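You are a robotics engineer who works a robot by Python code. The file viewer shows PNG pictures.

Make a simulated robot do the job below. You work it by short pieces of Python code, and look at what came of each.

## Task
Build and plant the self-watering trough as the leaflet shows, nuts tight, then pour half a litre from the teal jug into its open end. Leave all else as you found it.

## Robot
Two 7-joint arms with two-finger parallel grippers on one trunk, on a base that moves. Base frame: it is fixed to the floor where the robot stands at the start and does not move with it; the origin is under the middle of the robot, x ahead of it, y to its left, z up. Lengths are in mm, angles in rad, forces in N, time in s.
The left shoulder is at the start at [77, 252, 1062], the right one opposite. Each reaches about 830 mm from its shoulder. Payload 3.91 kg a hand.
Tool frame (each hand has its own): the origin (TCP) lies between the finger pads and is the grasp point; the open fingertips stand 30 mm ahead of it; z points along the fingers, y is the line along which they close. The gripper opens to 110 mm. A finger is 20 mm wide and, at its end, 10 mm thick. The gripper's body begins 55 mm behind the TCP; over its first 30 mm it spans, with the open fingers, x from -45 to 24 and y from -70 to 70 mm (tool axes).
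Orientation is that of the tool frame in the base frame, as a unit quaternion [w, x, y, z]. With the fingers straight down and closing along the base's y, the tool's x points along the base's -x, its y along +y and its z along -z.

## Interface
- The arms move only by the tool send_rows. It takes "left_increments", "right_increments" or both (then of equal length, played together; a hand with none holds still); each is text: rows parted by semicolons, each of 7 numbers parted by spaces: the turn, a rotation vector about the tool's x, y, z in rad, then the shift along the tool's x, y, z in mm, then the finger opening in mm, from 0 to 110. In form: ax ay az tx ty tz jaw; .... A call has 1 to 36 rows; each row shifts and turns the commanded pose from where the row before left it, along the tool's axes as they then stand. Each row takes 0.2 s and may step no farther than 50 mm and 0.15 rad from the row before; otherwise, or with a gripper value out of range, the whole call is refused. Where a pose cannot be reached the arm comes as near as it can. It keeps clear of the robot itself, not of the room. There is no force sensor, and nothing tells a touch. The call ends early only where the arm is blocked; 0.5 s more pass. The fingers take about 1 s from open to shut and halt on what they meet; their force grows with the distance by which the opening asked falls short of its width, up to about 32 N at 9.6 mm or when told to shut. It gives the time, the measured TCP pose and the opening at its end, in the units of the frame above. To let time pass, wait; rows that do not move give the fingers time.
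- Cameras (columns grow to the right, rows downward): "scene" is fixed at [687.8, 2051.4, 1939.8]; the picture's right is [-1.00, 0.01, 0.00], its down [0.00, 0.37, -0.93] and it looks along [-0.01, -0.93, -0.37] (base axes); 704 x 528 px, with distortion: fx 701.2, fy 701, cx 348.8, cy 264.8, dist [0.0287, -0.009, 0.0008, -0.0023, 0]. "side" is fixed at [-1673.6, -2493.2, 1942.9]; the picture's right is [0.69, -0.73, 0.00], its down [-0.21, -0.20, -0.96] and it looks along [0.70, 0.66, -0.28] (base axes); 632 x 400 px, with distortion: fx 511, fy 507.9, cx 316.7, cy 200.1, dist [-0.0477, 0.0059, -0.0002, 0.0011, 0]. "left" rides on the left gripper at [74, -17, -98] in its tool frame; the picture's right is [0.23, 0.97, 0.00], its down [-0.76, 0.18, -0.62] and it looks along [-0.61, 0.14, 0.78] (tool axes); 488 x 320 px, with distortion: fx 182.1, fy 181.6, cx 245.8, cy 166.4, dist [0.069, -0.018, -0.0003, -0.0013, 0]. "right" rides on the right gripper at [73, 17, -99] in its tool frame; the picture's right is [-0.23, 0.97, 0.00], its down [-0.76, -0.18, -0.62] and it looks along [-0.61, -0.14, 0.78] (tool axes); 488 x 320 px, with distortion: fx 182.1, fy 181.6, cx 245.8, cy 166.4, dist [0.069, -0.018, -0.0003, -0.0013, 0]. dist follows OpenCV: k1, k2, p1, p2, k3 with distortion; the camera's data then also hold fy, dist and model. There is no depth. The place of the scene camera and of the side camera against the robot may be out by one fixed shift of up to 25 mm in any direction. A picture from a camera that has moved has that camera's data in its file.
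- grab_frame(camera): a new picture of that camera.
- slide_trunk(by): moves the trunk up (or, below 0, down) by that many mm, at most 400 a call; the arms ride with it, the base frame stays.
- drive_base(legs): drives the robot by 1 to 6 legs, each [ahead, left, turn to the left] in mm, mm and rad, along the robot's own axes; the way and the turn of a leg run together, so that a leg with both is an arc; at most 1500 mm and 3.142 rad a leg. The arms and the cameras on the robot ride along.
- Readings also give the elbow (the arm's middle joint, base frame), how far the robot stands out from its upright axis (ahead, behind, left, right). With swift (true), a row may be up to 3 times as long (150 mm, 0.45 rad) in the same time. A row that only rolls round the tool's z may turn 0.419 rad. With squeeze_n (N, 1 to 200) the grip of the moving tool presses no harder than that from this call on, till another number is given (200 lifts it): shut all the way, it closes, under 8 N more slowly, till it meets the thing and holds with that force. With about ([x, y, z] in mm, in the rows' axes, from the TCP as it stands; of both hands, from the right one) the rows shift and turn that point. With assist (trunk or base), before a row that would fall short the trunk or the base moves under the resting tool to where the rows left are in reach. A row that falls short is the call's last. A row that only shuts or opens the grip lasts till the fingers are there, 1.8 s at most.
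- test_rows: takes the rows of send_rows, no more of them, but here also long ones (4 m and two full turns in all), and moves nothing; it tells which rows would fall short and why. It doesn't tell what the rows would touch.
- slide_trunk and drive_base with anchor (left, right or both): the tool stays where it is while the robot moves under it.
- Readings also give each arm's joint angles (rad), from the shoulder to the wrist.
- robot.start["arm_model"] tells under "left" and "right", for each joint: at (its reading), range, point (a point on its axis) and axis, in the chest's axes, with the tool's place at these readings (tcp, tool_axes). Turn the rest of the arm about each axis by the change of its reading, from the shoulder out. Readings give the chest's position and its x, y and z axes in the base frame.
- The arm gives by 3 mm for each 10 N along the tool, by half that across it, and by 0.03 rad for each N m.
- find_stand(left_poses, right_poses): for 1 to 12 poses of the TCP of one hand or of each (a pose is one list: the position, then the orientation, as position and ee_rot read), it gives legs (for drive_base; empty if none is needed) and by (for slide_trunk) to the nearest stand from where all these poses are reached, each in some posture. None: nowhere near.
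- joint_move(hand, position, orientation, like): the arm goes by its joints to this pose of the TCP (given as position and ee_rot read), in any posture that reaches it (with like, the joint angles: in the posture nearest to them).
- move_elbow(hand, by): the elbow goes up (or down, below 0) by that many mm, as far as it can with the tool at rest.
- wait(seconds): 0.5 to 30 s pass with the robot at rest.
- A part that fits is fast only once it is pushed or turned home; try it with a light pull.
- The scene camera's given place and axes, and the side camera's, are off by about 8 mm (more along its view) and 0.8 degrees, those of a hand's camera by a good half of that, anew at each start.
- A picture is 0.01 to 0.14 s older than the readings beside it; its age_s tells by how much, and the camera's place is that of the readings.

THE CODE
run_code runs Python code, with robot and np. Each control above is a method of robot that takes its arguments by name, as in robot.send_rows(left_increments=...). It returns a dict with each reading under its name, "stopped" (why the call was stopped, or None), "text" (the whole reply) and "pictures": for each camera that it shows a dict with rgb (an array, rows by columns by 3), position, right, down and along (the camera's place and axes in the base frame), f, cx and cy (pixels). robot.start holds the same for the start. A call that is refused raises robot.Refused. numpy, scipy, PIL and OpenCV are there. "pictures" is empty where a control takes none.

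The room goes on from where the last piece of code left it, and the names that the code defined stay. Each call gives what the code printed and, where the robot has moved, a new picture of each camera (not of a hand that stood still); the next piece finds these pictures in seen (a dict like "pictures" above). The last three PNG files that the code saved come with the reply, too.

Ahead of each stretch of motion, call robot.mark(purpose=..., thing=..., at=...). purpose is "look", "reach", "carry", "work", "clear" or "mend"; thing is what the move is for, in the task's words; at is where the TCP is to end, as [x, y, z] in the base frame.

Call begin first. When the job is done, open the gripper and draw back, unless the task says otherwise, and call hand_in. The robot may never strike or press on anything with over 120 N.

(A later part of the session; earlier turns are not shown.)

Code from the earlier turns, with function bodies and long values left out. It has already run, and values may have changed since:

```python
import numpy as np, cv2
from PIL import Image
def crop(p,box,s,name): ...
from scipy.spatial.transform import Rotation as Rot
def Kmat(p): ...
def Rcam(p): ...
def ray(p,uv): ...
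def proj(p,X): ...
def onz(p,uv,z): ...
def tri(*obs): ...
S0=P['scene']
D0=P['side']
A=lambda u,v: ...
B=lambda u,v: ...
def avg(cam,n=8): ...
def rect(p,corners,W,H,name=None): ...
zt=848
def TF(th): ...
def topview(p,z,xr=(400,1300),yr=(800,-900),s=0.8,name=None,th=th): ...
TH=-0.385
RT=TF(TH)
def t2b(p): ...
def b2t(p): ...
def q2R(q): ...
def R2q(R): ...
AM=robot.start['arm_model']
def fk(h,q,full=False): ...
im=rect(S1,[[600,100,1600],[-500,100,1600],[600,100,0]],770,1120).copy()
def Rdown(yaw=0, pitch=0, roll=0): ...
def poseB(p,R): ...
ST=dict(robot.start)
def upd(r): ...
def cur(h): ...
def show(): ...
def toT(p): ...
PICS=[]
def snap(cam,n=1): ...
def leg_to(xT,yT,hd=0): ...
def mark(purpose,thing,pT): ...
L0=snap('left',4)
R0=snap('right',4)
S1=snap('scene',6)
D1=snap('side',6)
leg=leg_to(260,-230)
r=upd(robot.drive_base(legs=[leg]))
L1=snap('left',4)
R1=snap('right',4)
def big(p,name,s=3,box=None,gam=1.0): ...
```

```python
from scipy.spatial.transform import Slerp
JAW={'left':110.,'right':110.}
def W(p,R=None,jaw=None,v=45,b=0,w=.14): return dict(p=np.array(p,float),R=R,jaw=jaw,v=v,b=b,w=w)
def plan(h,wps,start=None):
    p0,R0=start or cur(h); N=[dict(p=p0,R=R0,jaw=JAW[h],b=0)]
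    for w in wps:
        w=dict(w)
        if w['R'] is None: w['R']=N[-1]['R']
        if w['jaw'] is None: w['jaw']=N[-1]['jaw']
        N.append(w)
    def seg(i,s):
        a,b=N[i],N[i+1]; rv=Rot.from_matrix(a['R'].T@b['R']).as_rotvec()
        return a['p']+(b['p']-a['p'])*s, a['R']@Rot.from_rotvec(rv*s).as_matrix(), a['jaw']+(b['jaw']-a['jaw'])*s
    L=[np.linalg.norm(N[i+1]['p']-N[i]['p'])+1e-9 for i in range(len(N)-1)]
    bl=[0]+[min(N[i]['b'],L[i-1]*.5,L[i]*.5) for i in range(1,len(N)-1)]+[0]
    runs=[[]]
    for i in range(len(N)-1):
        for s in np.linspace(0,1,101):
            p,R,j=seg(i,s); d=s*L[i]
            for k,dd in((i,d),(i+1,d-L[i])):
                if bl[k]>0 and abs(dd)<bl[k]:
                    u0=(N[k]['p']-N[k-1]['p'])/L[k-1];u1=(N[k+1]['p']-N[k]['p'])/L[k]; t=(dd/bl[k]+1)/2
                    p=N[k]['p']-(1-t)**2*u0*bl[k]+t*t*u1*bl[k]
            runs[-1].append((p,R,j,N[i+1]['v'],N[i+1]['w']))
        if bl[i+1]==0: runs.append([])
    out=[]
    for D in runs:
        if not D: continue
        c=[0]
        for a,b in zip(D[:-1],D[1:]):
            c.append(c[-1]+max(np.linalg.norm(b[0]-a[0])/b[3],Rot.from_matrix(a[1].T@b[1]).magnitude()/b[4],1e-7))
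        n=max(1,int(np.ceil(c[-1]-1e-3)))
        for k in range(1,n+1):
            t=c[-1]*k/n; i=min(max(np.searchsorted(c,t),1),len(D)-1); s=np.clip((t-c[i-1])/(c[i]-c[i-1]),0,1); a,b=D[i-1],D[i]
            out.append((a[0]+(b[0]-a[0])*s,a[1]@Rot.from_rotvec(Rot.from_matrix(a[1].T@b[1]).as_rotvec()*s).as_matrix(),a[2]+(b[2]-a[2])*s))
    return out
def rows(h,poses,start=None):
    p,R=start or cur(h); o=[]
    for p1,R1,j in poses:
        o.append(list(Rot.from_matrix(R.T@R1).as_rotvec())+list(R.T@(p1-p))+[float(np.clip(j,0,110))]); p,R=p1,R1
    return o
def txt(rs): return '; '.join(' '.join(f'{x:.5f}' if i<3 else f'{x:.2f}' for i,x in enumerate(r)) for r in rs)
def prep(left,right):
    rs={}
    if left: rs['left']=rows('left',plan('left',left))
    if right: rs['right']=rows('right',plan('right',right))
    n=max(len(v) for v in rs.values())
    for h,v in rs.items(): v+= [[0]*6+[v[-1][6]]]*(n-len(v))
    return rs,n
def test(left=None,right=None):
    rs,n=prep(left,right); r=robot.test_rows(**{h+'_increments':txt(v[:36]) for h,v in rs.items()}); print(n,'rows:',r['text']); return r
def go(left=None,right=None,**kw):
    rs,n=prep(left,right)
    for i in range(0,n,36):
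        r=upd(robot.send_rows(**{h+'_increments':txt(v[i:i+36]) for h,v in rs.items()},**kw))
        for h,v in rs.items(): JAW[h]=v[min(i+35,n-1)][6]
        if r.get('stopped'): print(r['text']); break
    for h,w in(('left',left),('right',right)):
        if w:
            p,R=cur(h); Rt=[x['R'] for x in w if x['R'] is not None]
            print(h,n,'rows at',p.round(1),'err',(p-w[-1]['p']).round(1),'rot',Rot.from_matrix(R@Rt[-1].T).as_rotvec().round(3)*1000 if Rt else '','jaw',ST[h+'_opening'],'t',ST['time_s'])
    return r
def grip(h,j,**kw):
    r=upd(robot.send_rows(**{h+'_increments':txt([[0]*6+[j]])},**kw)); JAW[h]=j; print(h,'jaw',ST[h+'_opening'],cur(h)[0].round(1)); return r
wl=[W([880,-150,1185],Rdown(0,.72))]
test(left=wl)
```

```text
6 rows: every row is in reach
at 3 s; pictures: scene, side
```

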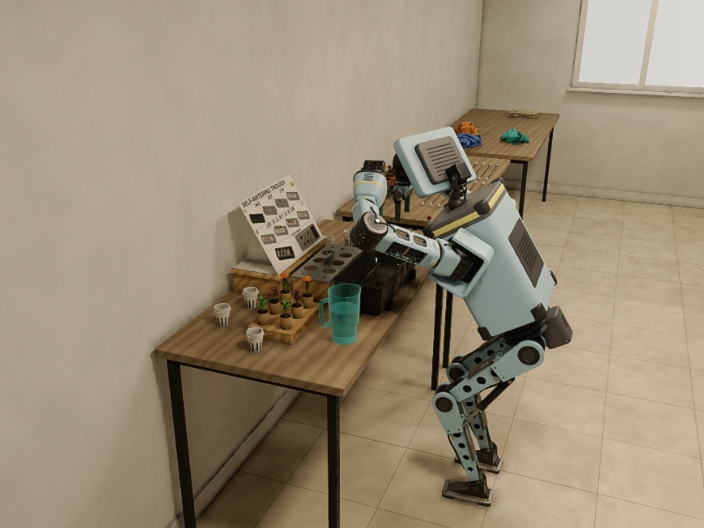

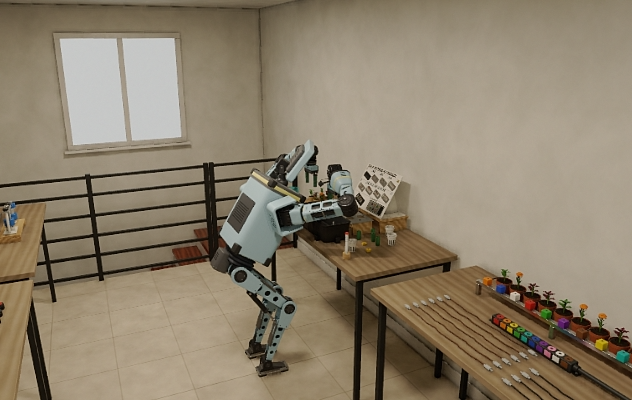

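```python
wl=[W([915,-150,1215],Rdown(-.1,1.02))]
test(left=wl)
mark('look','leaflet',wl[-1]['p'])
go(left=wl);show()
L2=snap('left',6)
S1T=S1;D1T=D1
LC=[b2t([1062.3,-389.6,1200.3]),b2t([906.5,-774.1,1203.7]),b2t([922.5,-329,941.7])];print(LC)
e1=LC[1]-LC[0];e2=LC[2]-LC[0]
rect(L2,[LC[0]-.08*e1-.08*e2,LC[1]+.08*e1-.08*e2,LC[2]-.08*e1+.08*e2],1500,1080,'a.png')
big(L2,'b.png')
```

```text
8 rows: every row is in reach
left 8 rows at [ 916.6 -152.8 1218. ] err [ 1.6 -2.8  3. ] rot [ 4. -2.  3.] jaw 110.1 t 5.3
left [ 916.6 -152.8 1218. ] z [ 0.85 -0.08 -0.52] y [0.1  0.99 0.  ] jaw 110.1 q [2.613, 0.367, -1.464, 1.452, 1.119, -1.346, 1.033] elb [ 620.  119. 1210.]
right [ 656.6 -394.5 1076.5] z [-0. -0. -1.] y [-0.01  1.   -0.  ] jaw 109.7 q [2.384, 0.703, -1.183, 2.033, -1.127, 1.957, -1.686] elb [ 600. -670. 1139.]
base [ 261.8 -226.2    0. ] 0.004 chest [ 319. -224. 1072.] t 5.3
[array([1130.86,   37.88, 1200.3 ]), array([1130.86, -376.99, 1203.7 ]), array([978.53,  41.54, 941.7 ])]
at 5 s; pictures: scene, left, side, a.png, b.png
```

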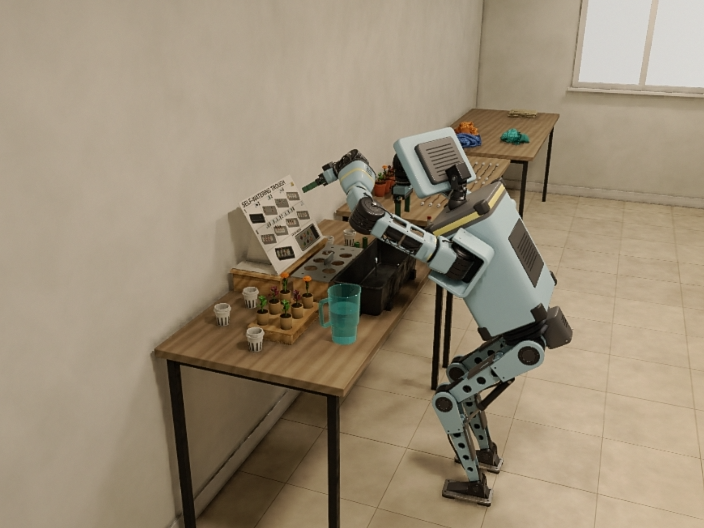

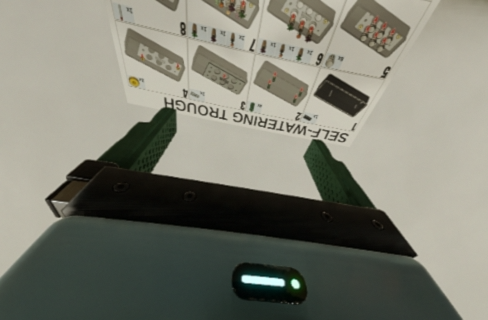

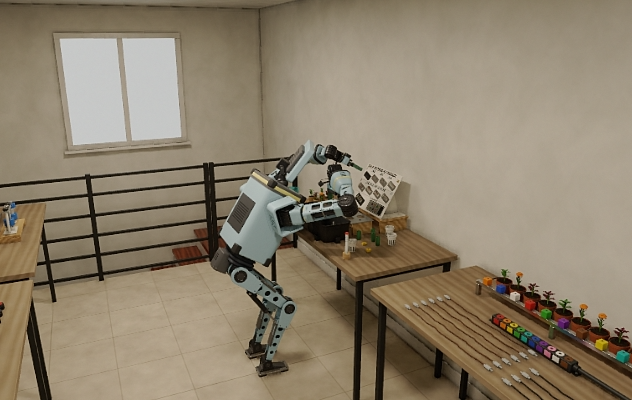

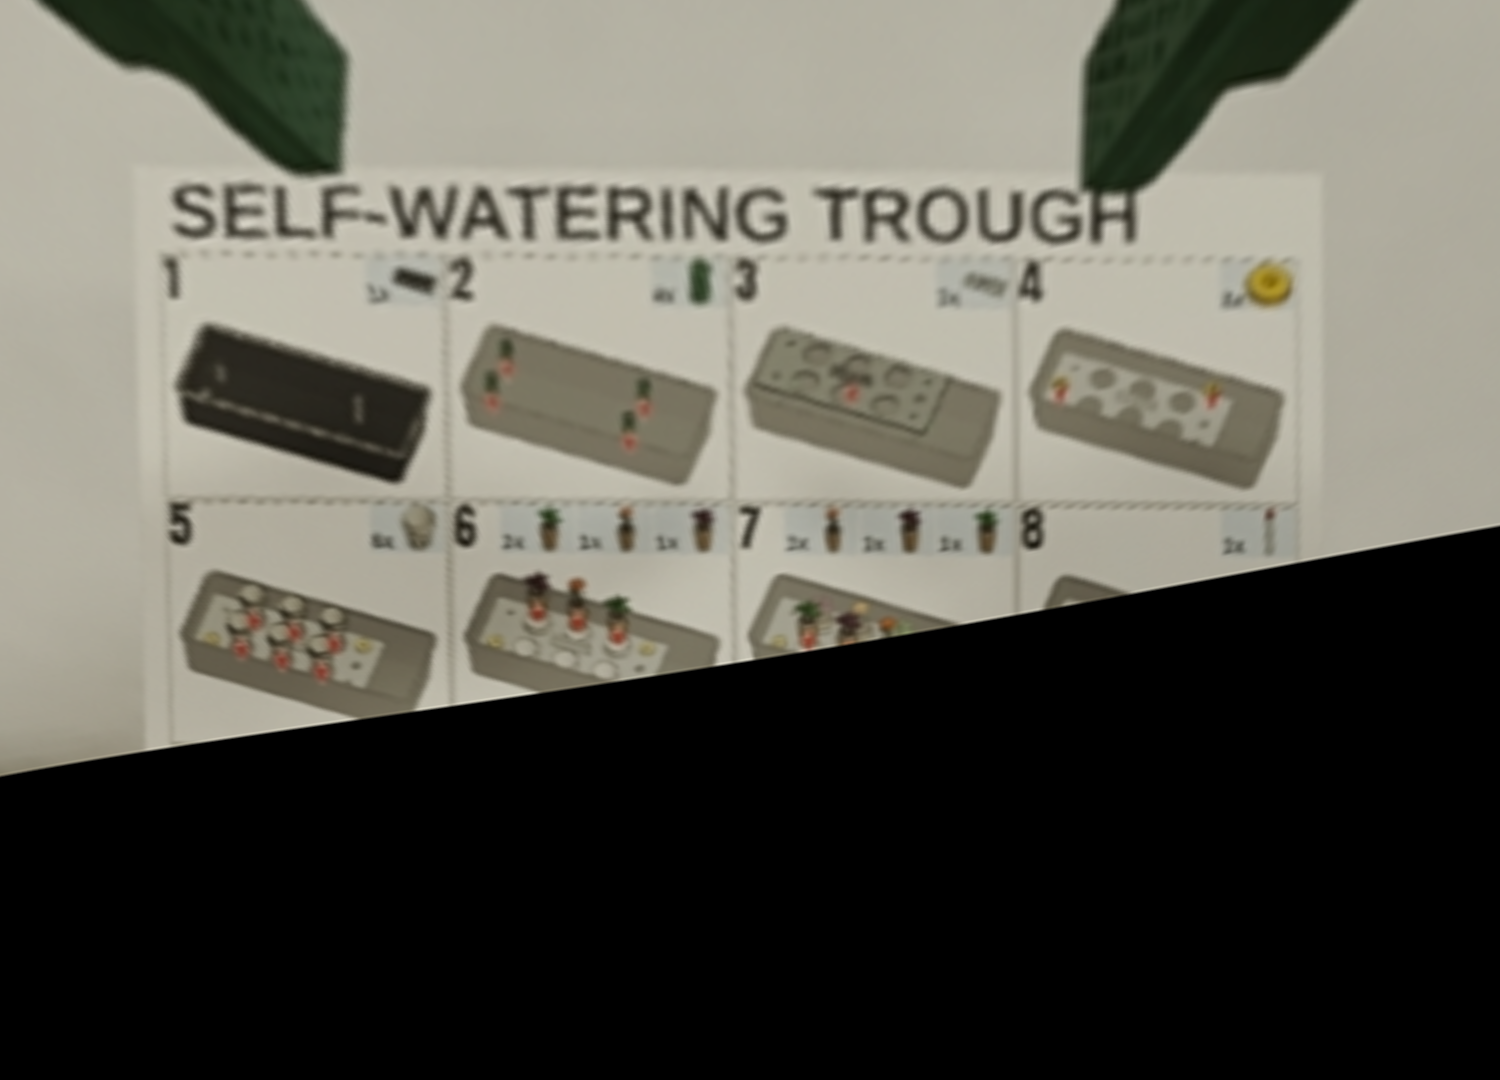

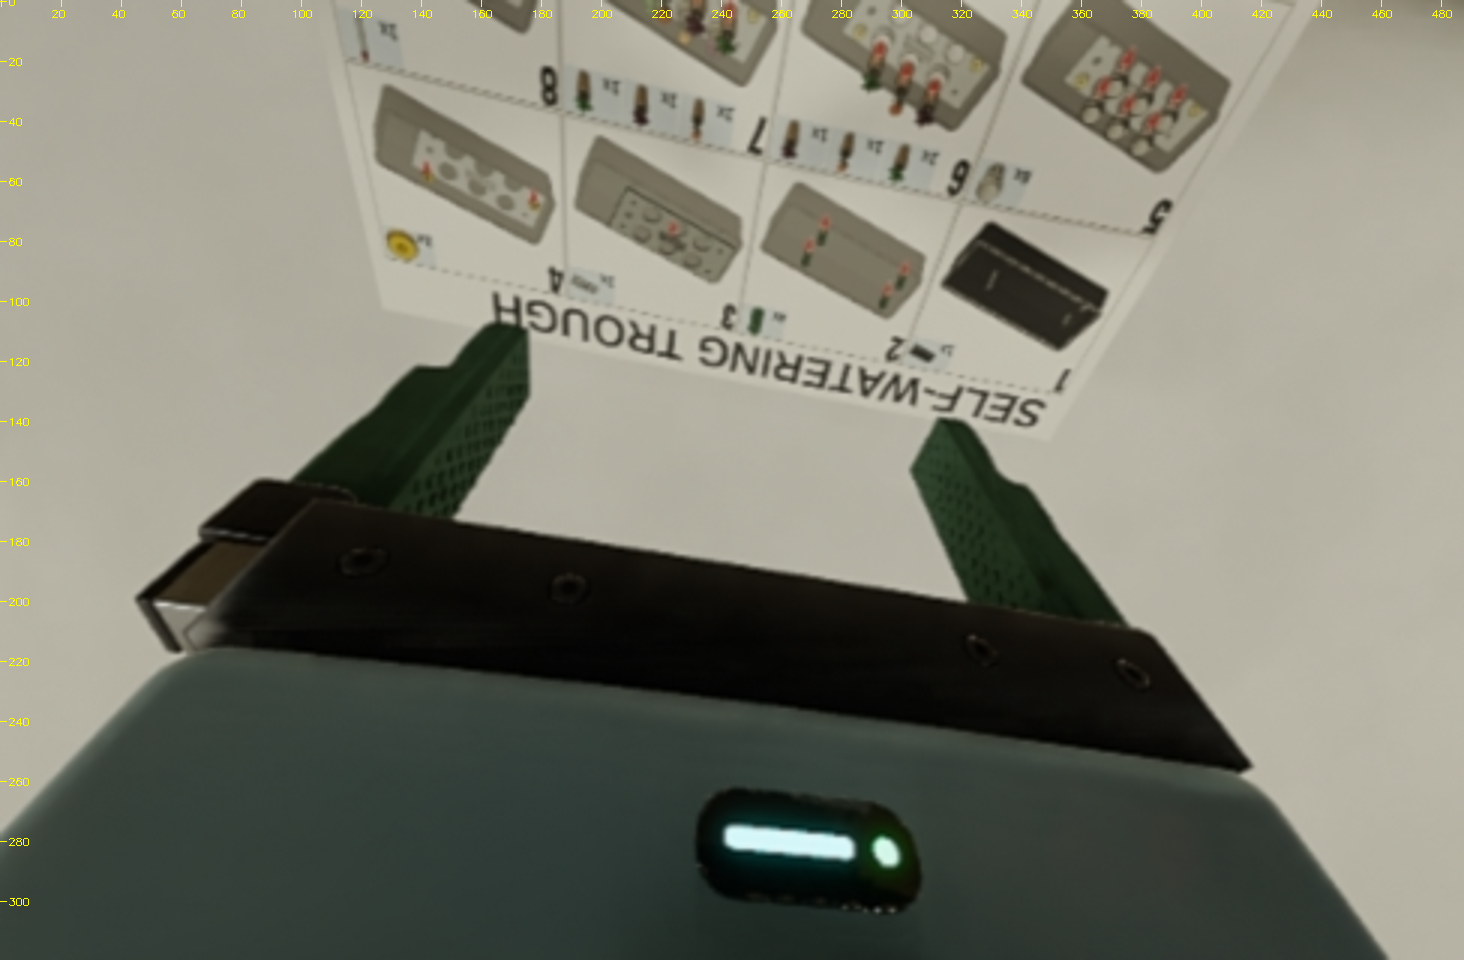

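```python
def mount(p):
    t,R=p['tcp']; return R.T@(p['position']-t), R.T@Rcam(p)
for p in(L0,L1,L2,R0,R1):
    m=mount(p);print(p['cam'],m[0],Rot.from_matrix(m[1]).as_rotvec().round(4)*1000)
def tool2w(p,X): t,R=p['tcp']; return np.atleast_2d(X)@R.T+t
for p in(L1,R1):
    print(proj(p,tool2w(p,[[10,-55,30],[-10,-55,30],[10,-65,30],[10,55,30],[-10,55,30],[10,65,30]])))
print('stud FR',tri((L1,(104,12)),(R1,(344.5,28))))
print('stud BR',tri((L1,(114,82)),(R1,(341,104))))
for n,uv in{'FL':(298,67.5),'BL':(278,118)}.items(): print(n,onz(L1,uv,933))
print('sp',tri((L1,(49,110.5)),(R1,(255.5,161))),tri((L1,(25,132)),(R1,(234.5,187.5))))
print(onz(R1,(205,188.5),908),onz(L1,(66,151),908))
print('nut',onz(R1,(211,152.5),860))
print('gauge',tri((R1,(17,104)),(D1,B(538,577))))
a=big(R1,None,10,(140,90,200,170));b=big(R1,None,10,(300,90,360,170))
c=big(L1,None,10,(140,90,200,170));d=big(L1,None,10,(285,110,345,190))
Image.fromarray(np.vstack([np.hstack([a,b]),np.hstack([c,d])])).save('a.png')
```

```text
left [ 73.43 -17.45 -97.27] [-567.9 -450.4 1288.1]
left [ 71.67 -17.73 -98.55] [-568.4 -450.8 1289.1]
left [ 72.88 -16.07 -98.63] [-567.3 -452.2 1288.2]
right [ 74.9  17.  -99.5] [-477.3 -603.5 1724.3]
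right [ 72.72  15.99 -98.36] [-479.3 -603.2 1725.2]
[[175.55 111.02]
 [175.96 135.19]
 [160.65 107.67]
 [316.3  141.08]
 [305.58 160.44]
 [327.83 143.41]]
[[177.71 142.14]
 [188.33 161.39]
 [166.15 144.5 ]
 [318.33 111.82]
 [317.83 135.84]
 [333.16 108.46]]
stud FR (array([ 624.9, -261.7,  889.6]), [3.1, 3.1])
stud BR (array([ 713.4, -261. ,  902. ]), [1.7, 1.7])
FL [620.71  10.28 933.  ]
BL [697.53   8.43 933.  ]
sp (array([ 813.3, -408.1,  868.5]), [1.5, 1.5]) (array([ 876.4, -471. ,  870.5]), [0.6, 0.6])
[ 828.58 -519.14  908.  ] [ 875.96 -374.38  908.  ]
nut [ 775.44 -494.7   860.  ]
gauge (array([ 608.4, -622. ,  983.1]), [6.6, 6.6])
at 5 s; pictures: a.png
```

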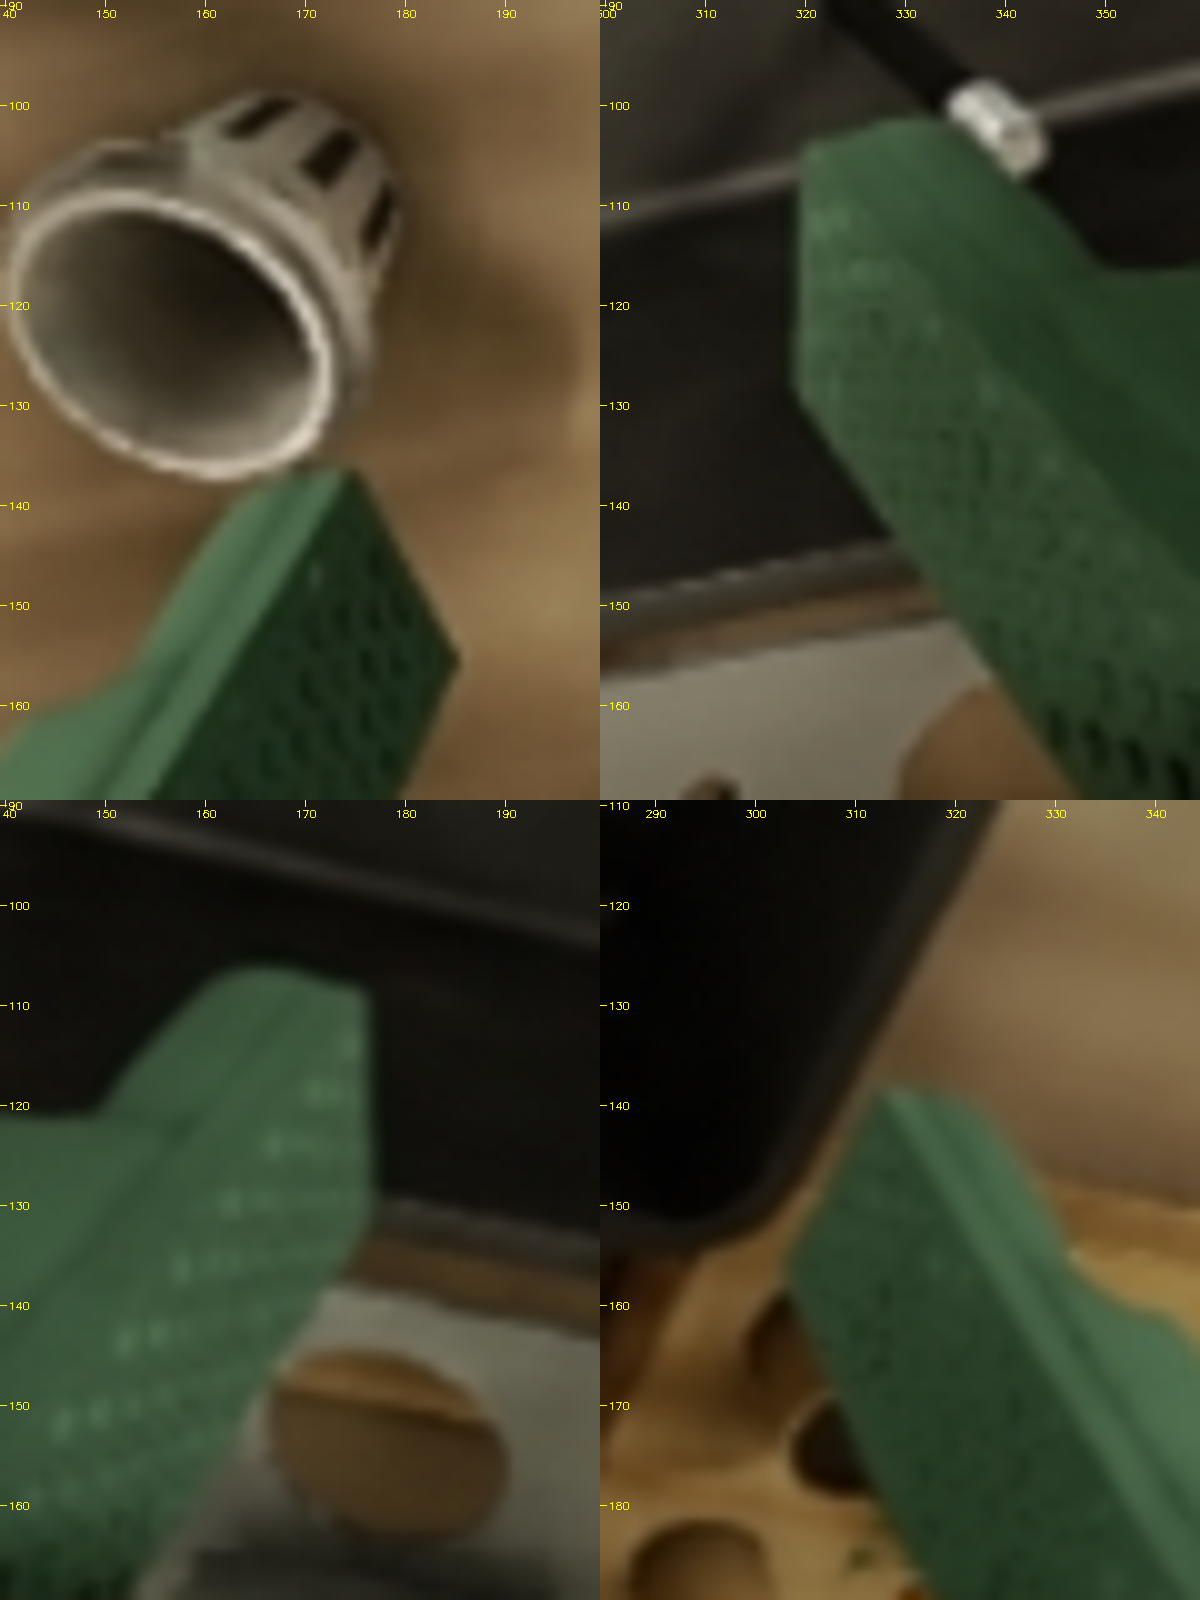

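```python
R2=snap('right',4)
print(R1['position'],R2['position'],R1['tcp'][0],R2['tcp'][0]); print(Rot.from_matrix(Rcam(R1).T@Rcam(R2)).as_rotvec()*1000, Rot.from_matrix(R1['tcp'][1].T@R2['tcp'][1]).as_rotvec()*1000)
g=robot.grab_frame(camera='right');print(g['text'],g['taken'])
def flow(a,b,box):
    A=cv2.cvtColor(a['rgb'],cv2.COLOR_RGB2GRAY).astype(np.float32)[box[1]:box[3],box[0]:box[2]];B=cv2.cvtColor(b['rgb'],cv2.COLOR_RGB2GRAY).astype(np.float32)[box[1]:box[3],box[0]:box[2]]
    return cv2.findTransformECC(A,B,np.eye(2,3,dtype=np.float32),cv2.MOTION_TRANSLATION)[1][:,2]
print(flow(R1,R2,(0,40,150,130)),flow(R1,R2,(195,135,245,190)))
big(S1,'a.png',9,(290,210,430,325),gam=.7);big(D1,'b.png',10,(285,190,425,285),gam=.7)
```

```text
[ 583.48 -376.42 1175.2 ] [ 582.08 -378.29 1175.  ] [ 656.08 -392.1  1076.7 ] [ 656.62 -394.48 1076.5 ]
[ 0.09 -0.55  0.89] [0. 0. 0.]
taken 
[ 0.51 -0.28] [ 0.37 -0.18]
at 5 s; pictures: a.png, b.png
```

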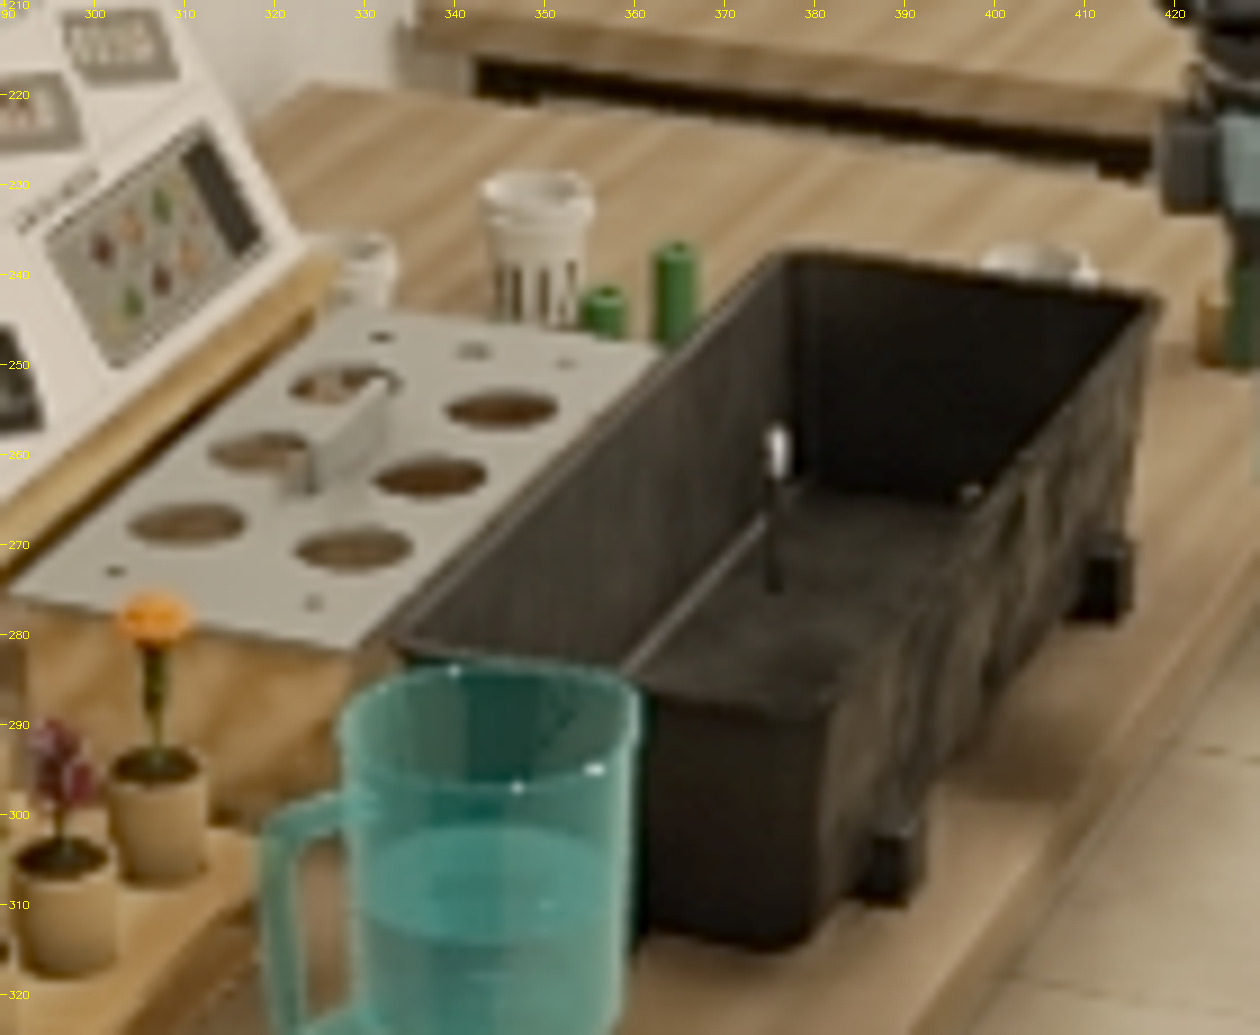

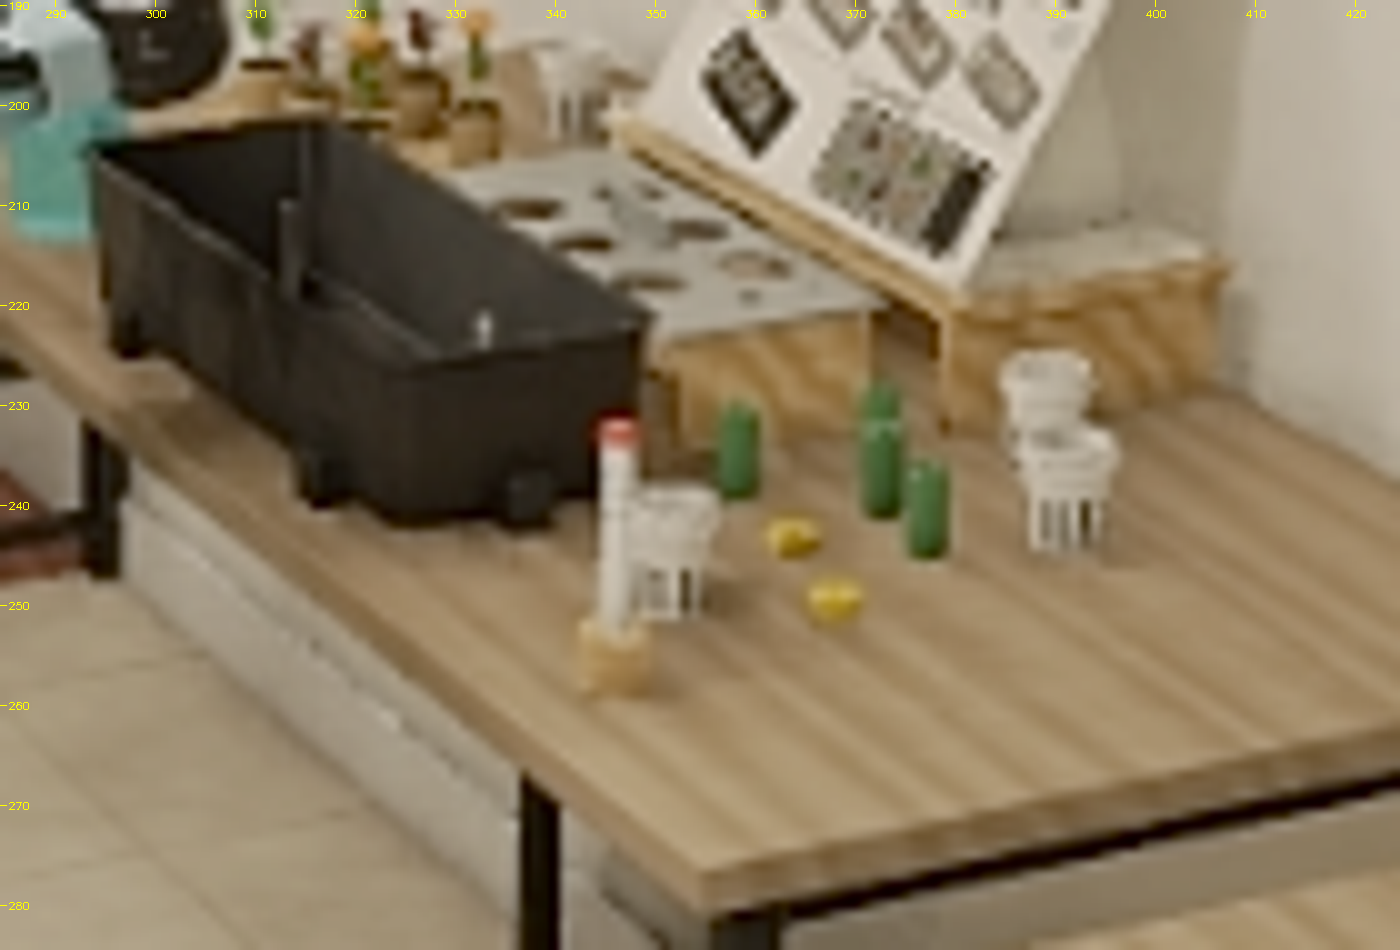

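```python
wl=[W([930,-200,1075],Rdown(-.1,.62))]
wr=[W([810,-470,1000],Rdown(),jaw=60)]
test(left=wl,right=wr)
mark('reach','spacer',wr[-1]['p'])
go(left=wl,right=wr)
L3=snap('left',6);R3=snap('right',4);S3=snap('scene',4);D3=snap('side',4)
rect(L3,[LC[0]-.08*e1+.3*e2,LC[1]+.08*e1+.3*e2,LC[2]-.08*e1+.3*e2],1500,930,'a.png')
big(L3,'b.png');big(R3,'c.png',gam=.8)
```

```text
5 rows: every row is in reach
left 5 rows at [ 930.2 -198.8 1076.1] err [0.2 1.2 1.1] rot [ 0. -2. -5.] jaw 110.1 t 7.2
right 5 rows at [ 810.9 -469.8 1001.5] err [0.9 0.2 1.5] rot [-2.  2.  5.] jaw 60.3 t 7.2
at 7 s; pictures: scene, right, left, side, a.png, b.png, c.png
```

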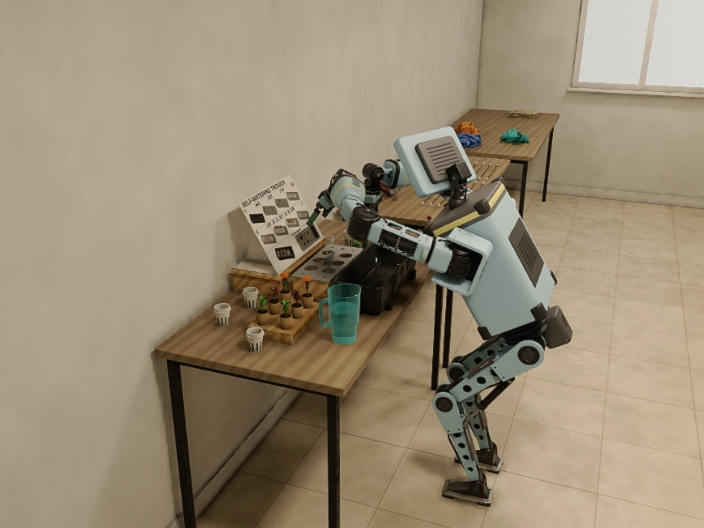

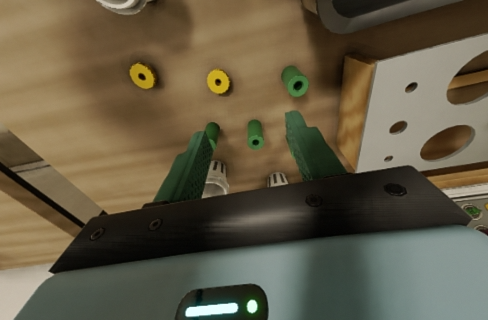

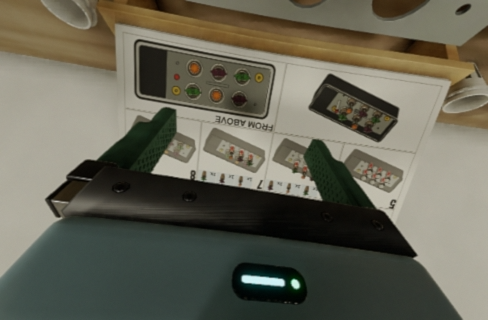

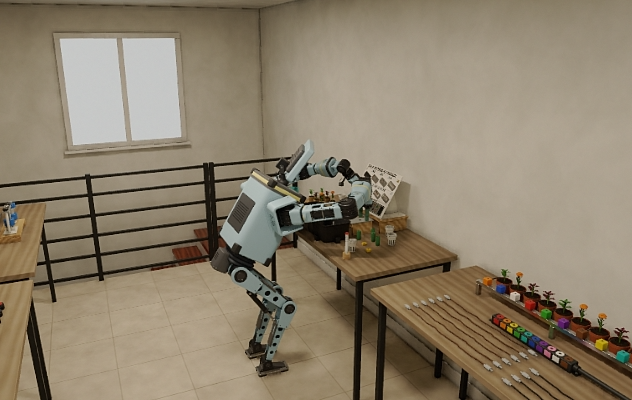

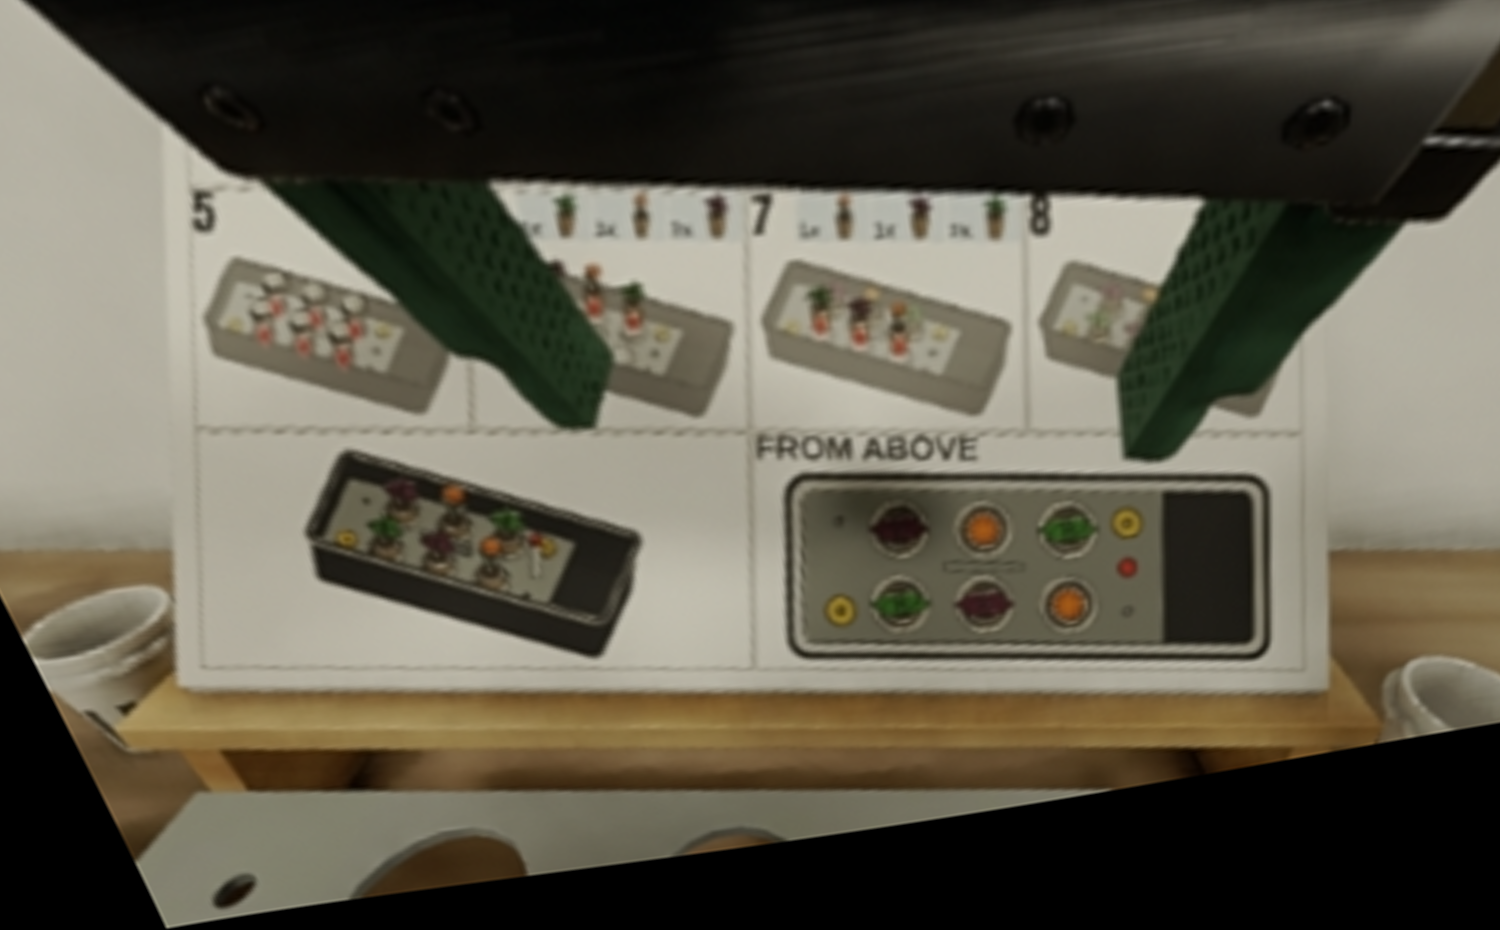

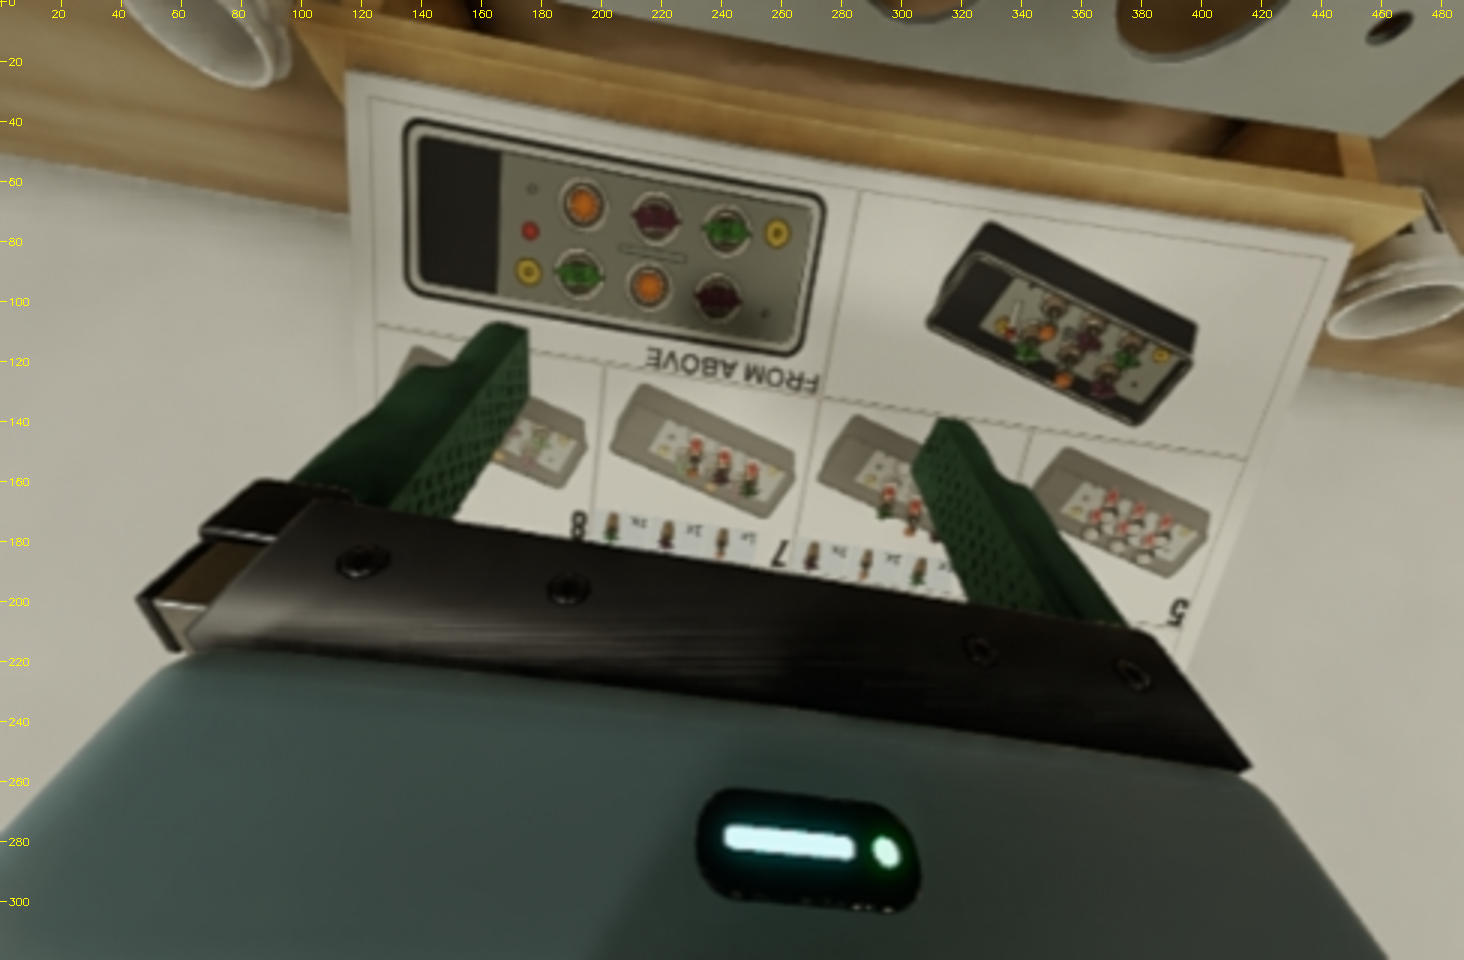

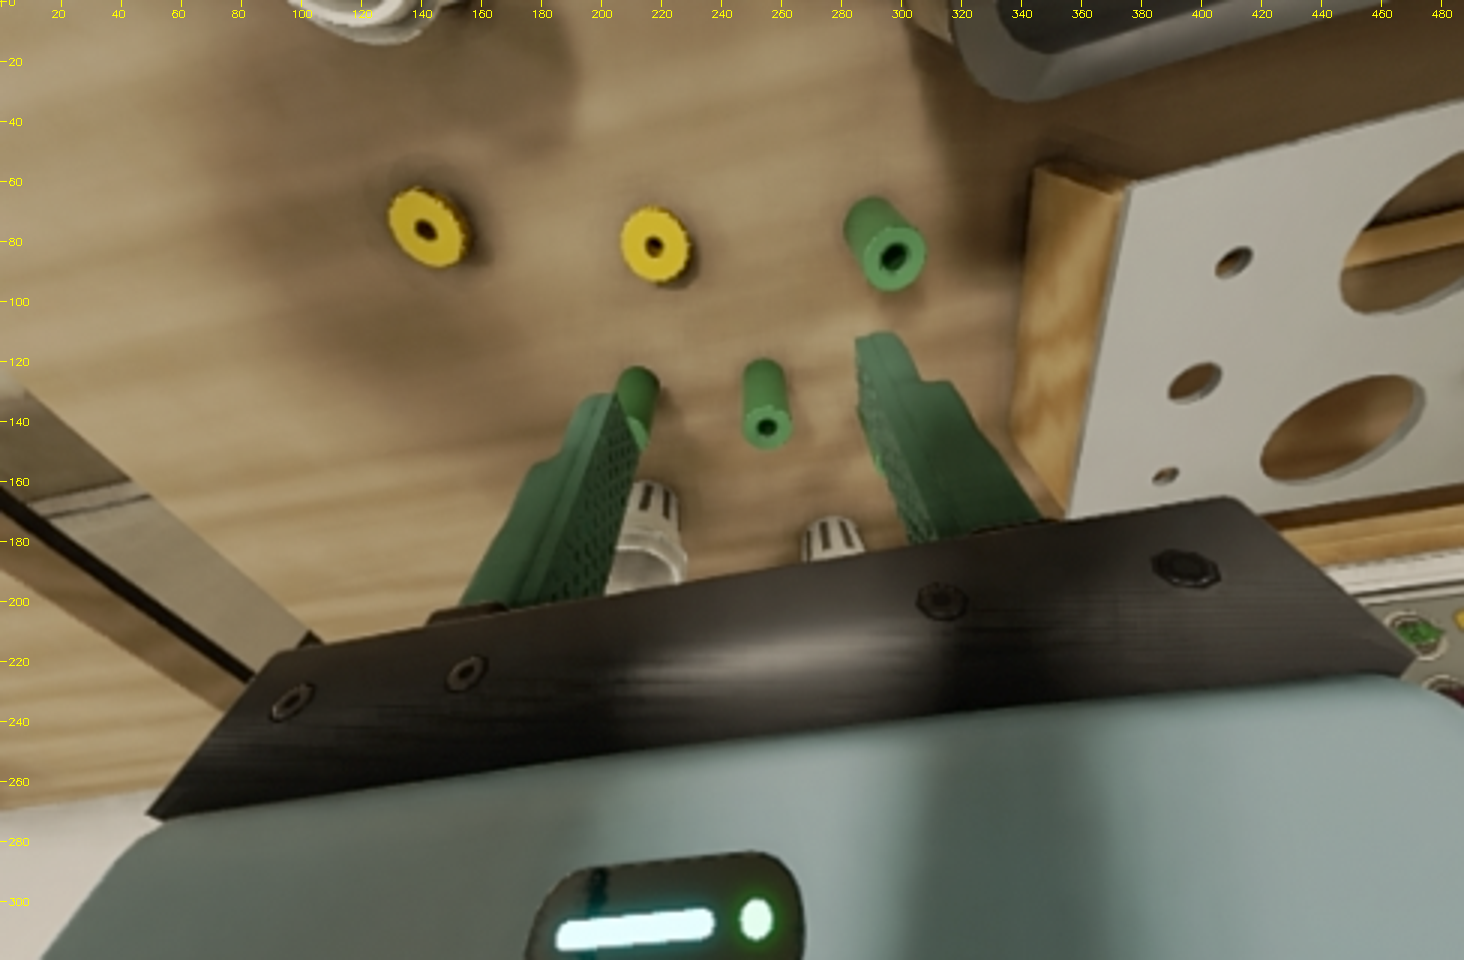

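```python
def montage(items,name,r=10,s=10,cols=7,gam=.7):
    tiles=[]
    for lab,p,uv in items:
        M=np.array([[1/s,0,uv[0]-r],[0,1/s,uv[1]-r]]); im=cv2.warpAffine(p['rgb'],M,(2*r*s,2*r*s),flags=cv2.INTER_CUBIC|cv2.WARP_INVERSE_MAP)
        im=(255*(im/255.)**gam).astype(np.uint8).copy(); c=r*s
        for d in((1,0),(-1,0),(0,1),(0,-1)): cv2.line(im,(c+d[0]*3,c+d[1]*3),(c+d[0]*12,c+d[1]*12),(255,0,0),1)
        cv2.putText(im,f"{lab} {uv[0]:.1f},{uv[1]:.1f}",(2,12),0,.4,(0,255,255)); im[-1]=255; im[:,-1]=255; tiles.append(im)
    while len(tiles)%cols: tiles.append(np.zeros_like(tiles[0]))
    Image.fromarray(np.vstack([np.hstack(tiles[i:i+cols]) for i in range(0,len(tiles),cols)])).save(name)
V=dict(L0=L0,R0=R0,L1=L1,R1=R1,L2=L2,L3=L3,R3=R3,S=S1,D=D1)
OBS={}
def ob(lm,**kw):
    for k,uv in kw.items(): OBS[(lm,k)]=tuple(uv)
ob('sFR',L1=(103.5,11.5),R1=(344.3,28),S=(397.3,264))
ob('sBR',L1=(113.5,82.5),R1=(341.3,104),S=(376,257.3),D=(333,221))
ob('sFL',L1=(298.5,68),L0=(29,131))
ob('sBL',L1=(278,117.5),L0=(36,157))
ob('sp1',L1=(49,110.3),R1=(255.5,160.7),R3=(297.3,84.8),D=(358.3,230))
ob('sp2',L1=(25.3,131.7),R1=(234.3,187.2),R3=(255,141.7),S=(356.5,241.7),D=(372.6,232))
ob('sp3',R1=(204.8,188.3),S=(364.7,236.8),D=(377.2,236))
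ob('sp4',L1=(66.3,150.7),D=(372.6,228))
ob('n1',R1=(211.2,152.6),R3=(217.5,81),D=(363.7,242.3))
ob('n2',R3=(141.2,75.7),D=(368,248.5))
ob('pFR',L1=(101.5,137.7),R1=(310.3,169),R3=(410.2,86.6),S=(352.5,249.8))
ob('pG',R3=(397.5,126.8),S=(342.2,248.4))
ob('pBR',R3=(387.7,157.6),S=(331.8,246.9))
ob('pFL',L1=(243.7,163.6),R1=(470.5,177.3),S=(324.2,276.4))
ob('pBL',L3=(462.3,8.7),S=(302.3,273))
ob('hFL',L1=(217,161.2),R1=(453.5,146.5),S=(328.7,270.4))
ob('hFM',L1=(177.7,153.7),S=(337.2,262.5))
ob('cFR',L1=(74.8,119.2),R1=(290,158.7),R3=(376,60.5),S=(362.7,248.5))
ob('cFL',L1=(262.5,155),S=(328.7,281.6))
ob('cBL',L3=(459.5,45.3),S=(290.3,275.7))
ob('cBR',S=(327,243.7),D=(372.7,220.2))
ob('lTL',L2=(349.5,146),S=(238.5,202.5),D=(368.6,162.6))
ob('lTR',L2=(127,102),S=(289,174),D=(402.4,175.5))
ob('lBR',L3=(114.5,23.5),S=(323.5,237),D=(380.6,218.4))
ob('lBL',L3=(450,80),S=(278,274.5),D=(347.8,201.2))
ob('gauge',R1=(16,104.5),D=(346.3,231.7))
ob('cupR3',R1=(156.7,122.7),S=(404.5,238.7),D=(352,239.3))
it=[(f'{a} {k}',V[k],uv) for (a,k),uv in OBS.items()]
montage(it[:35],'a.png');montage(it[35:],'b.png')
```

```text
at 7 s; pictures: a.png, b.png
```

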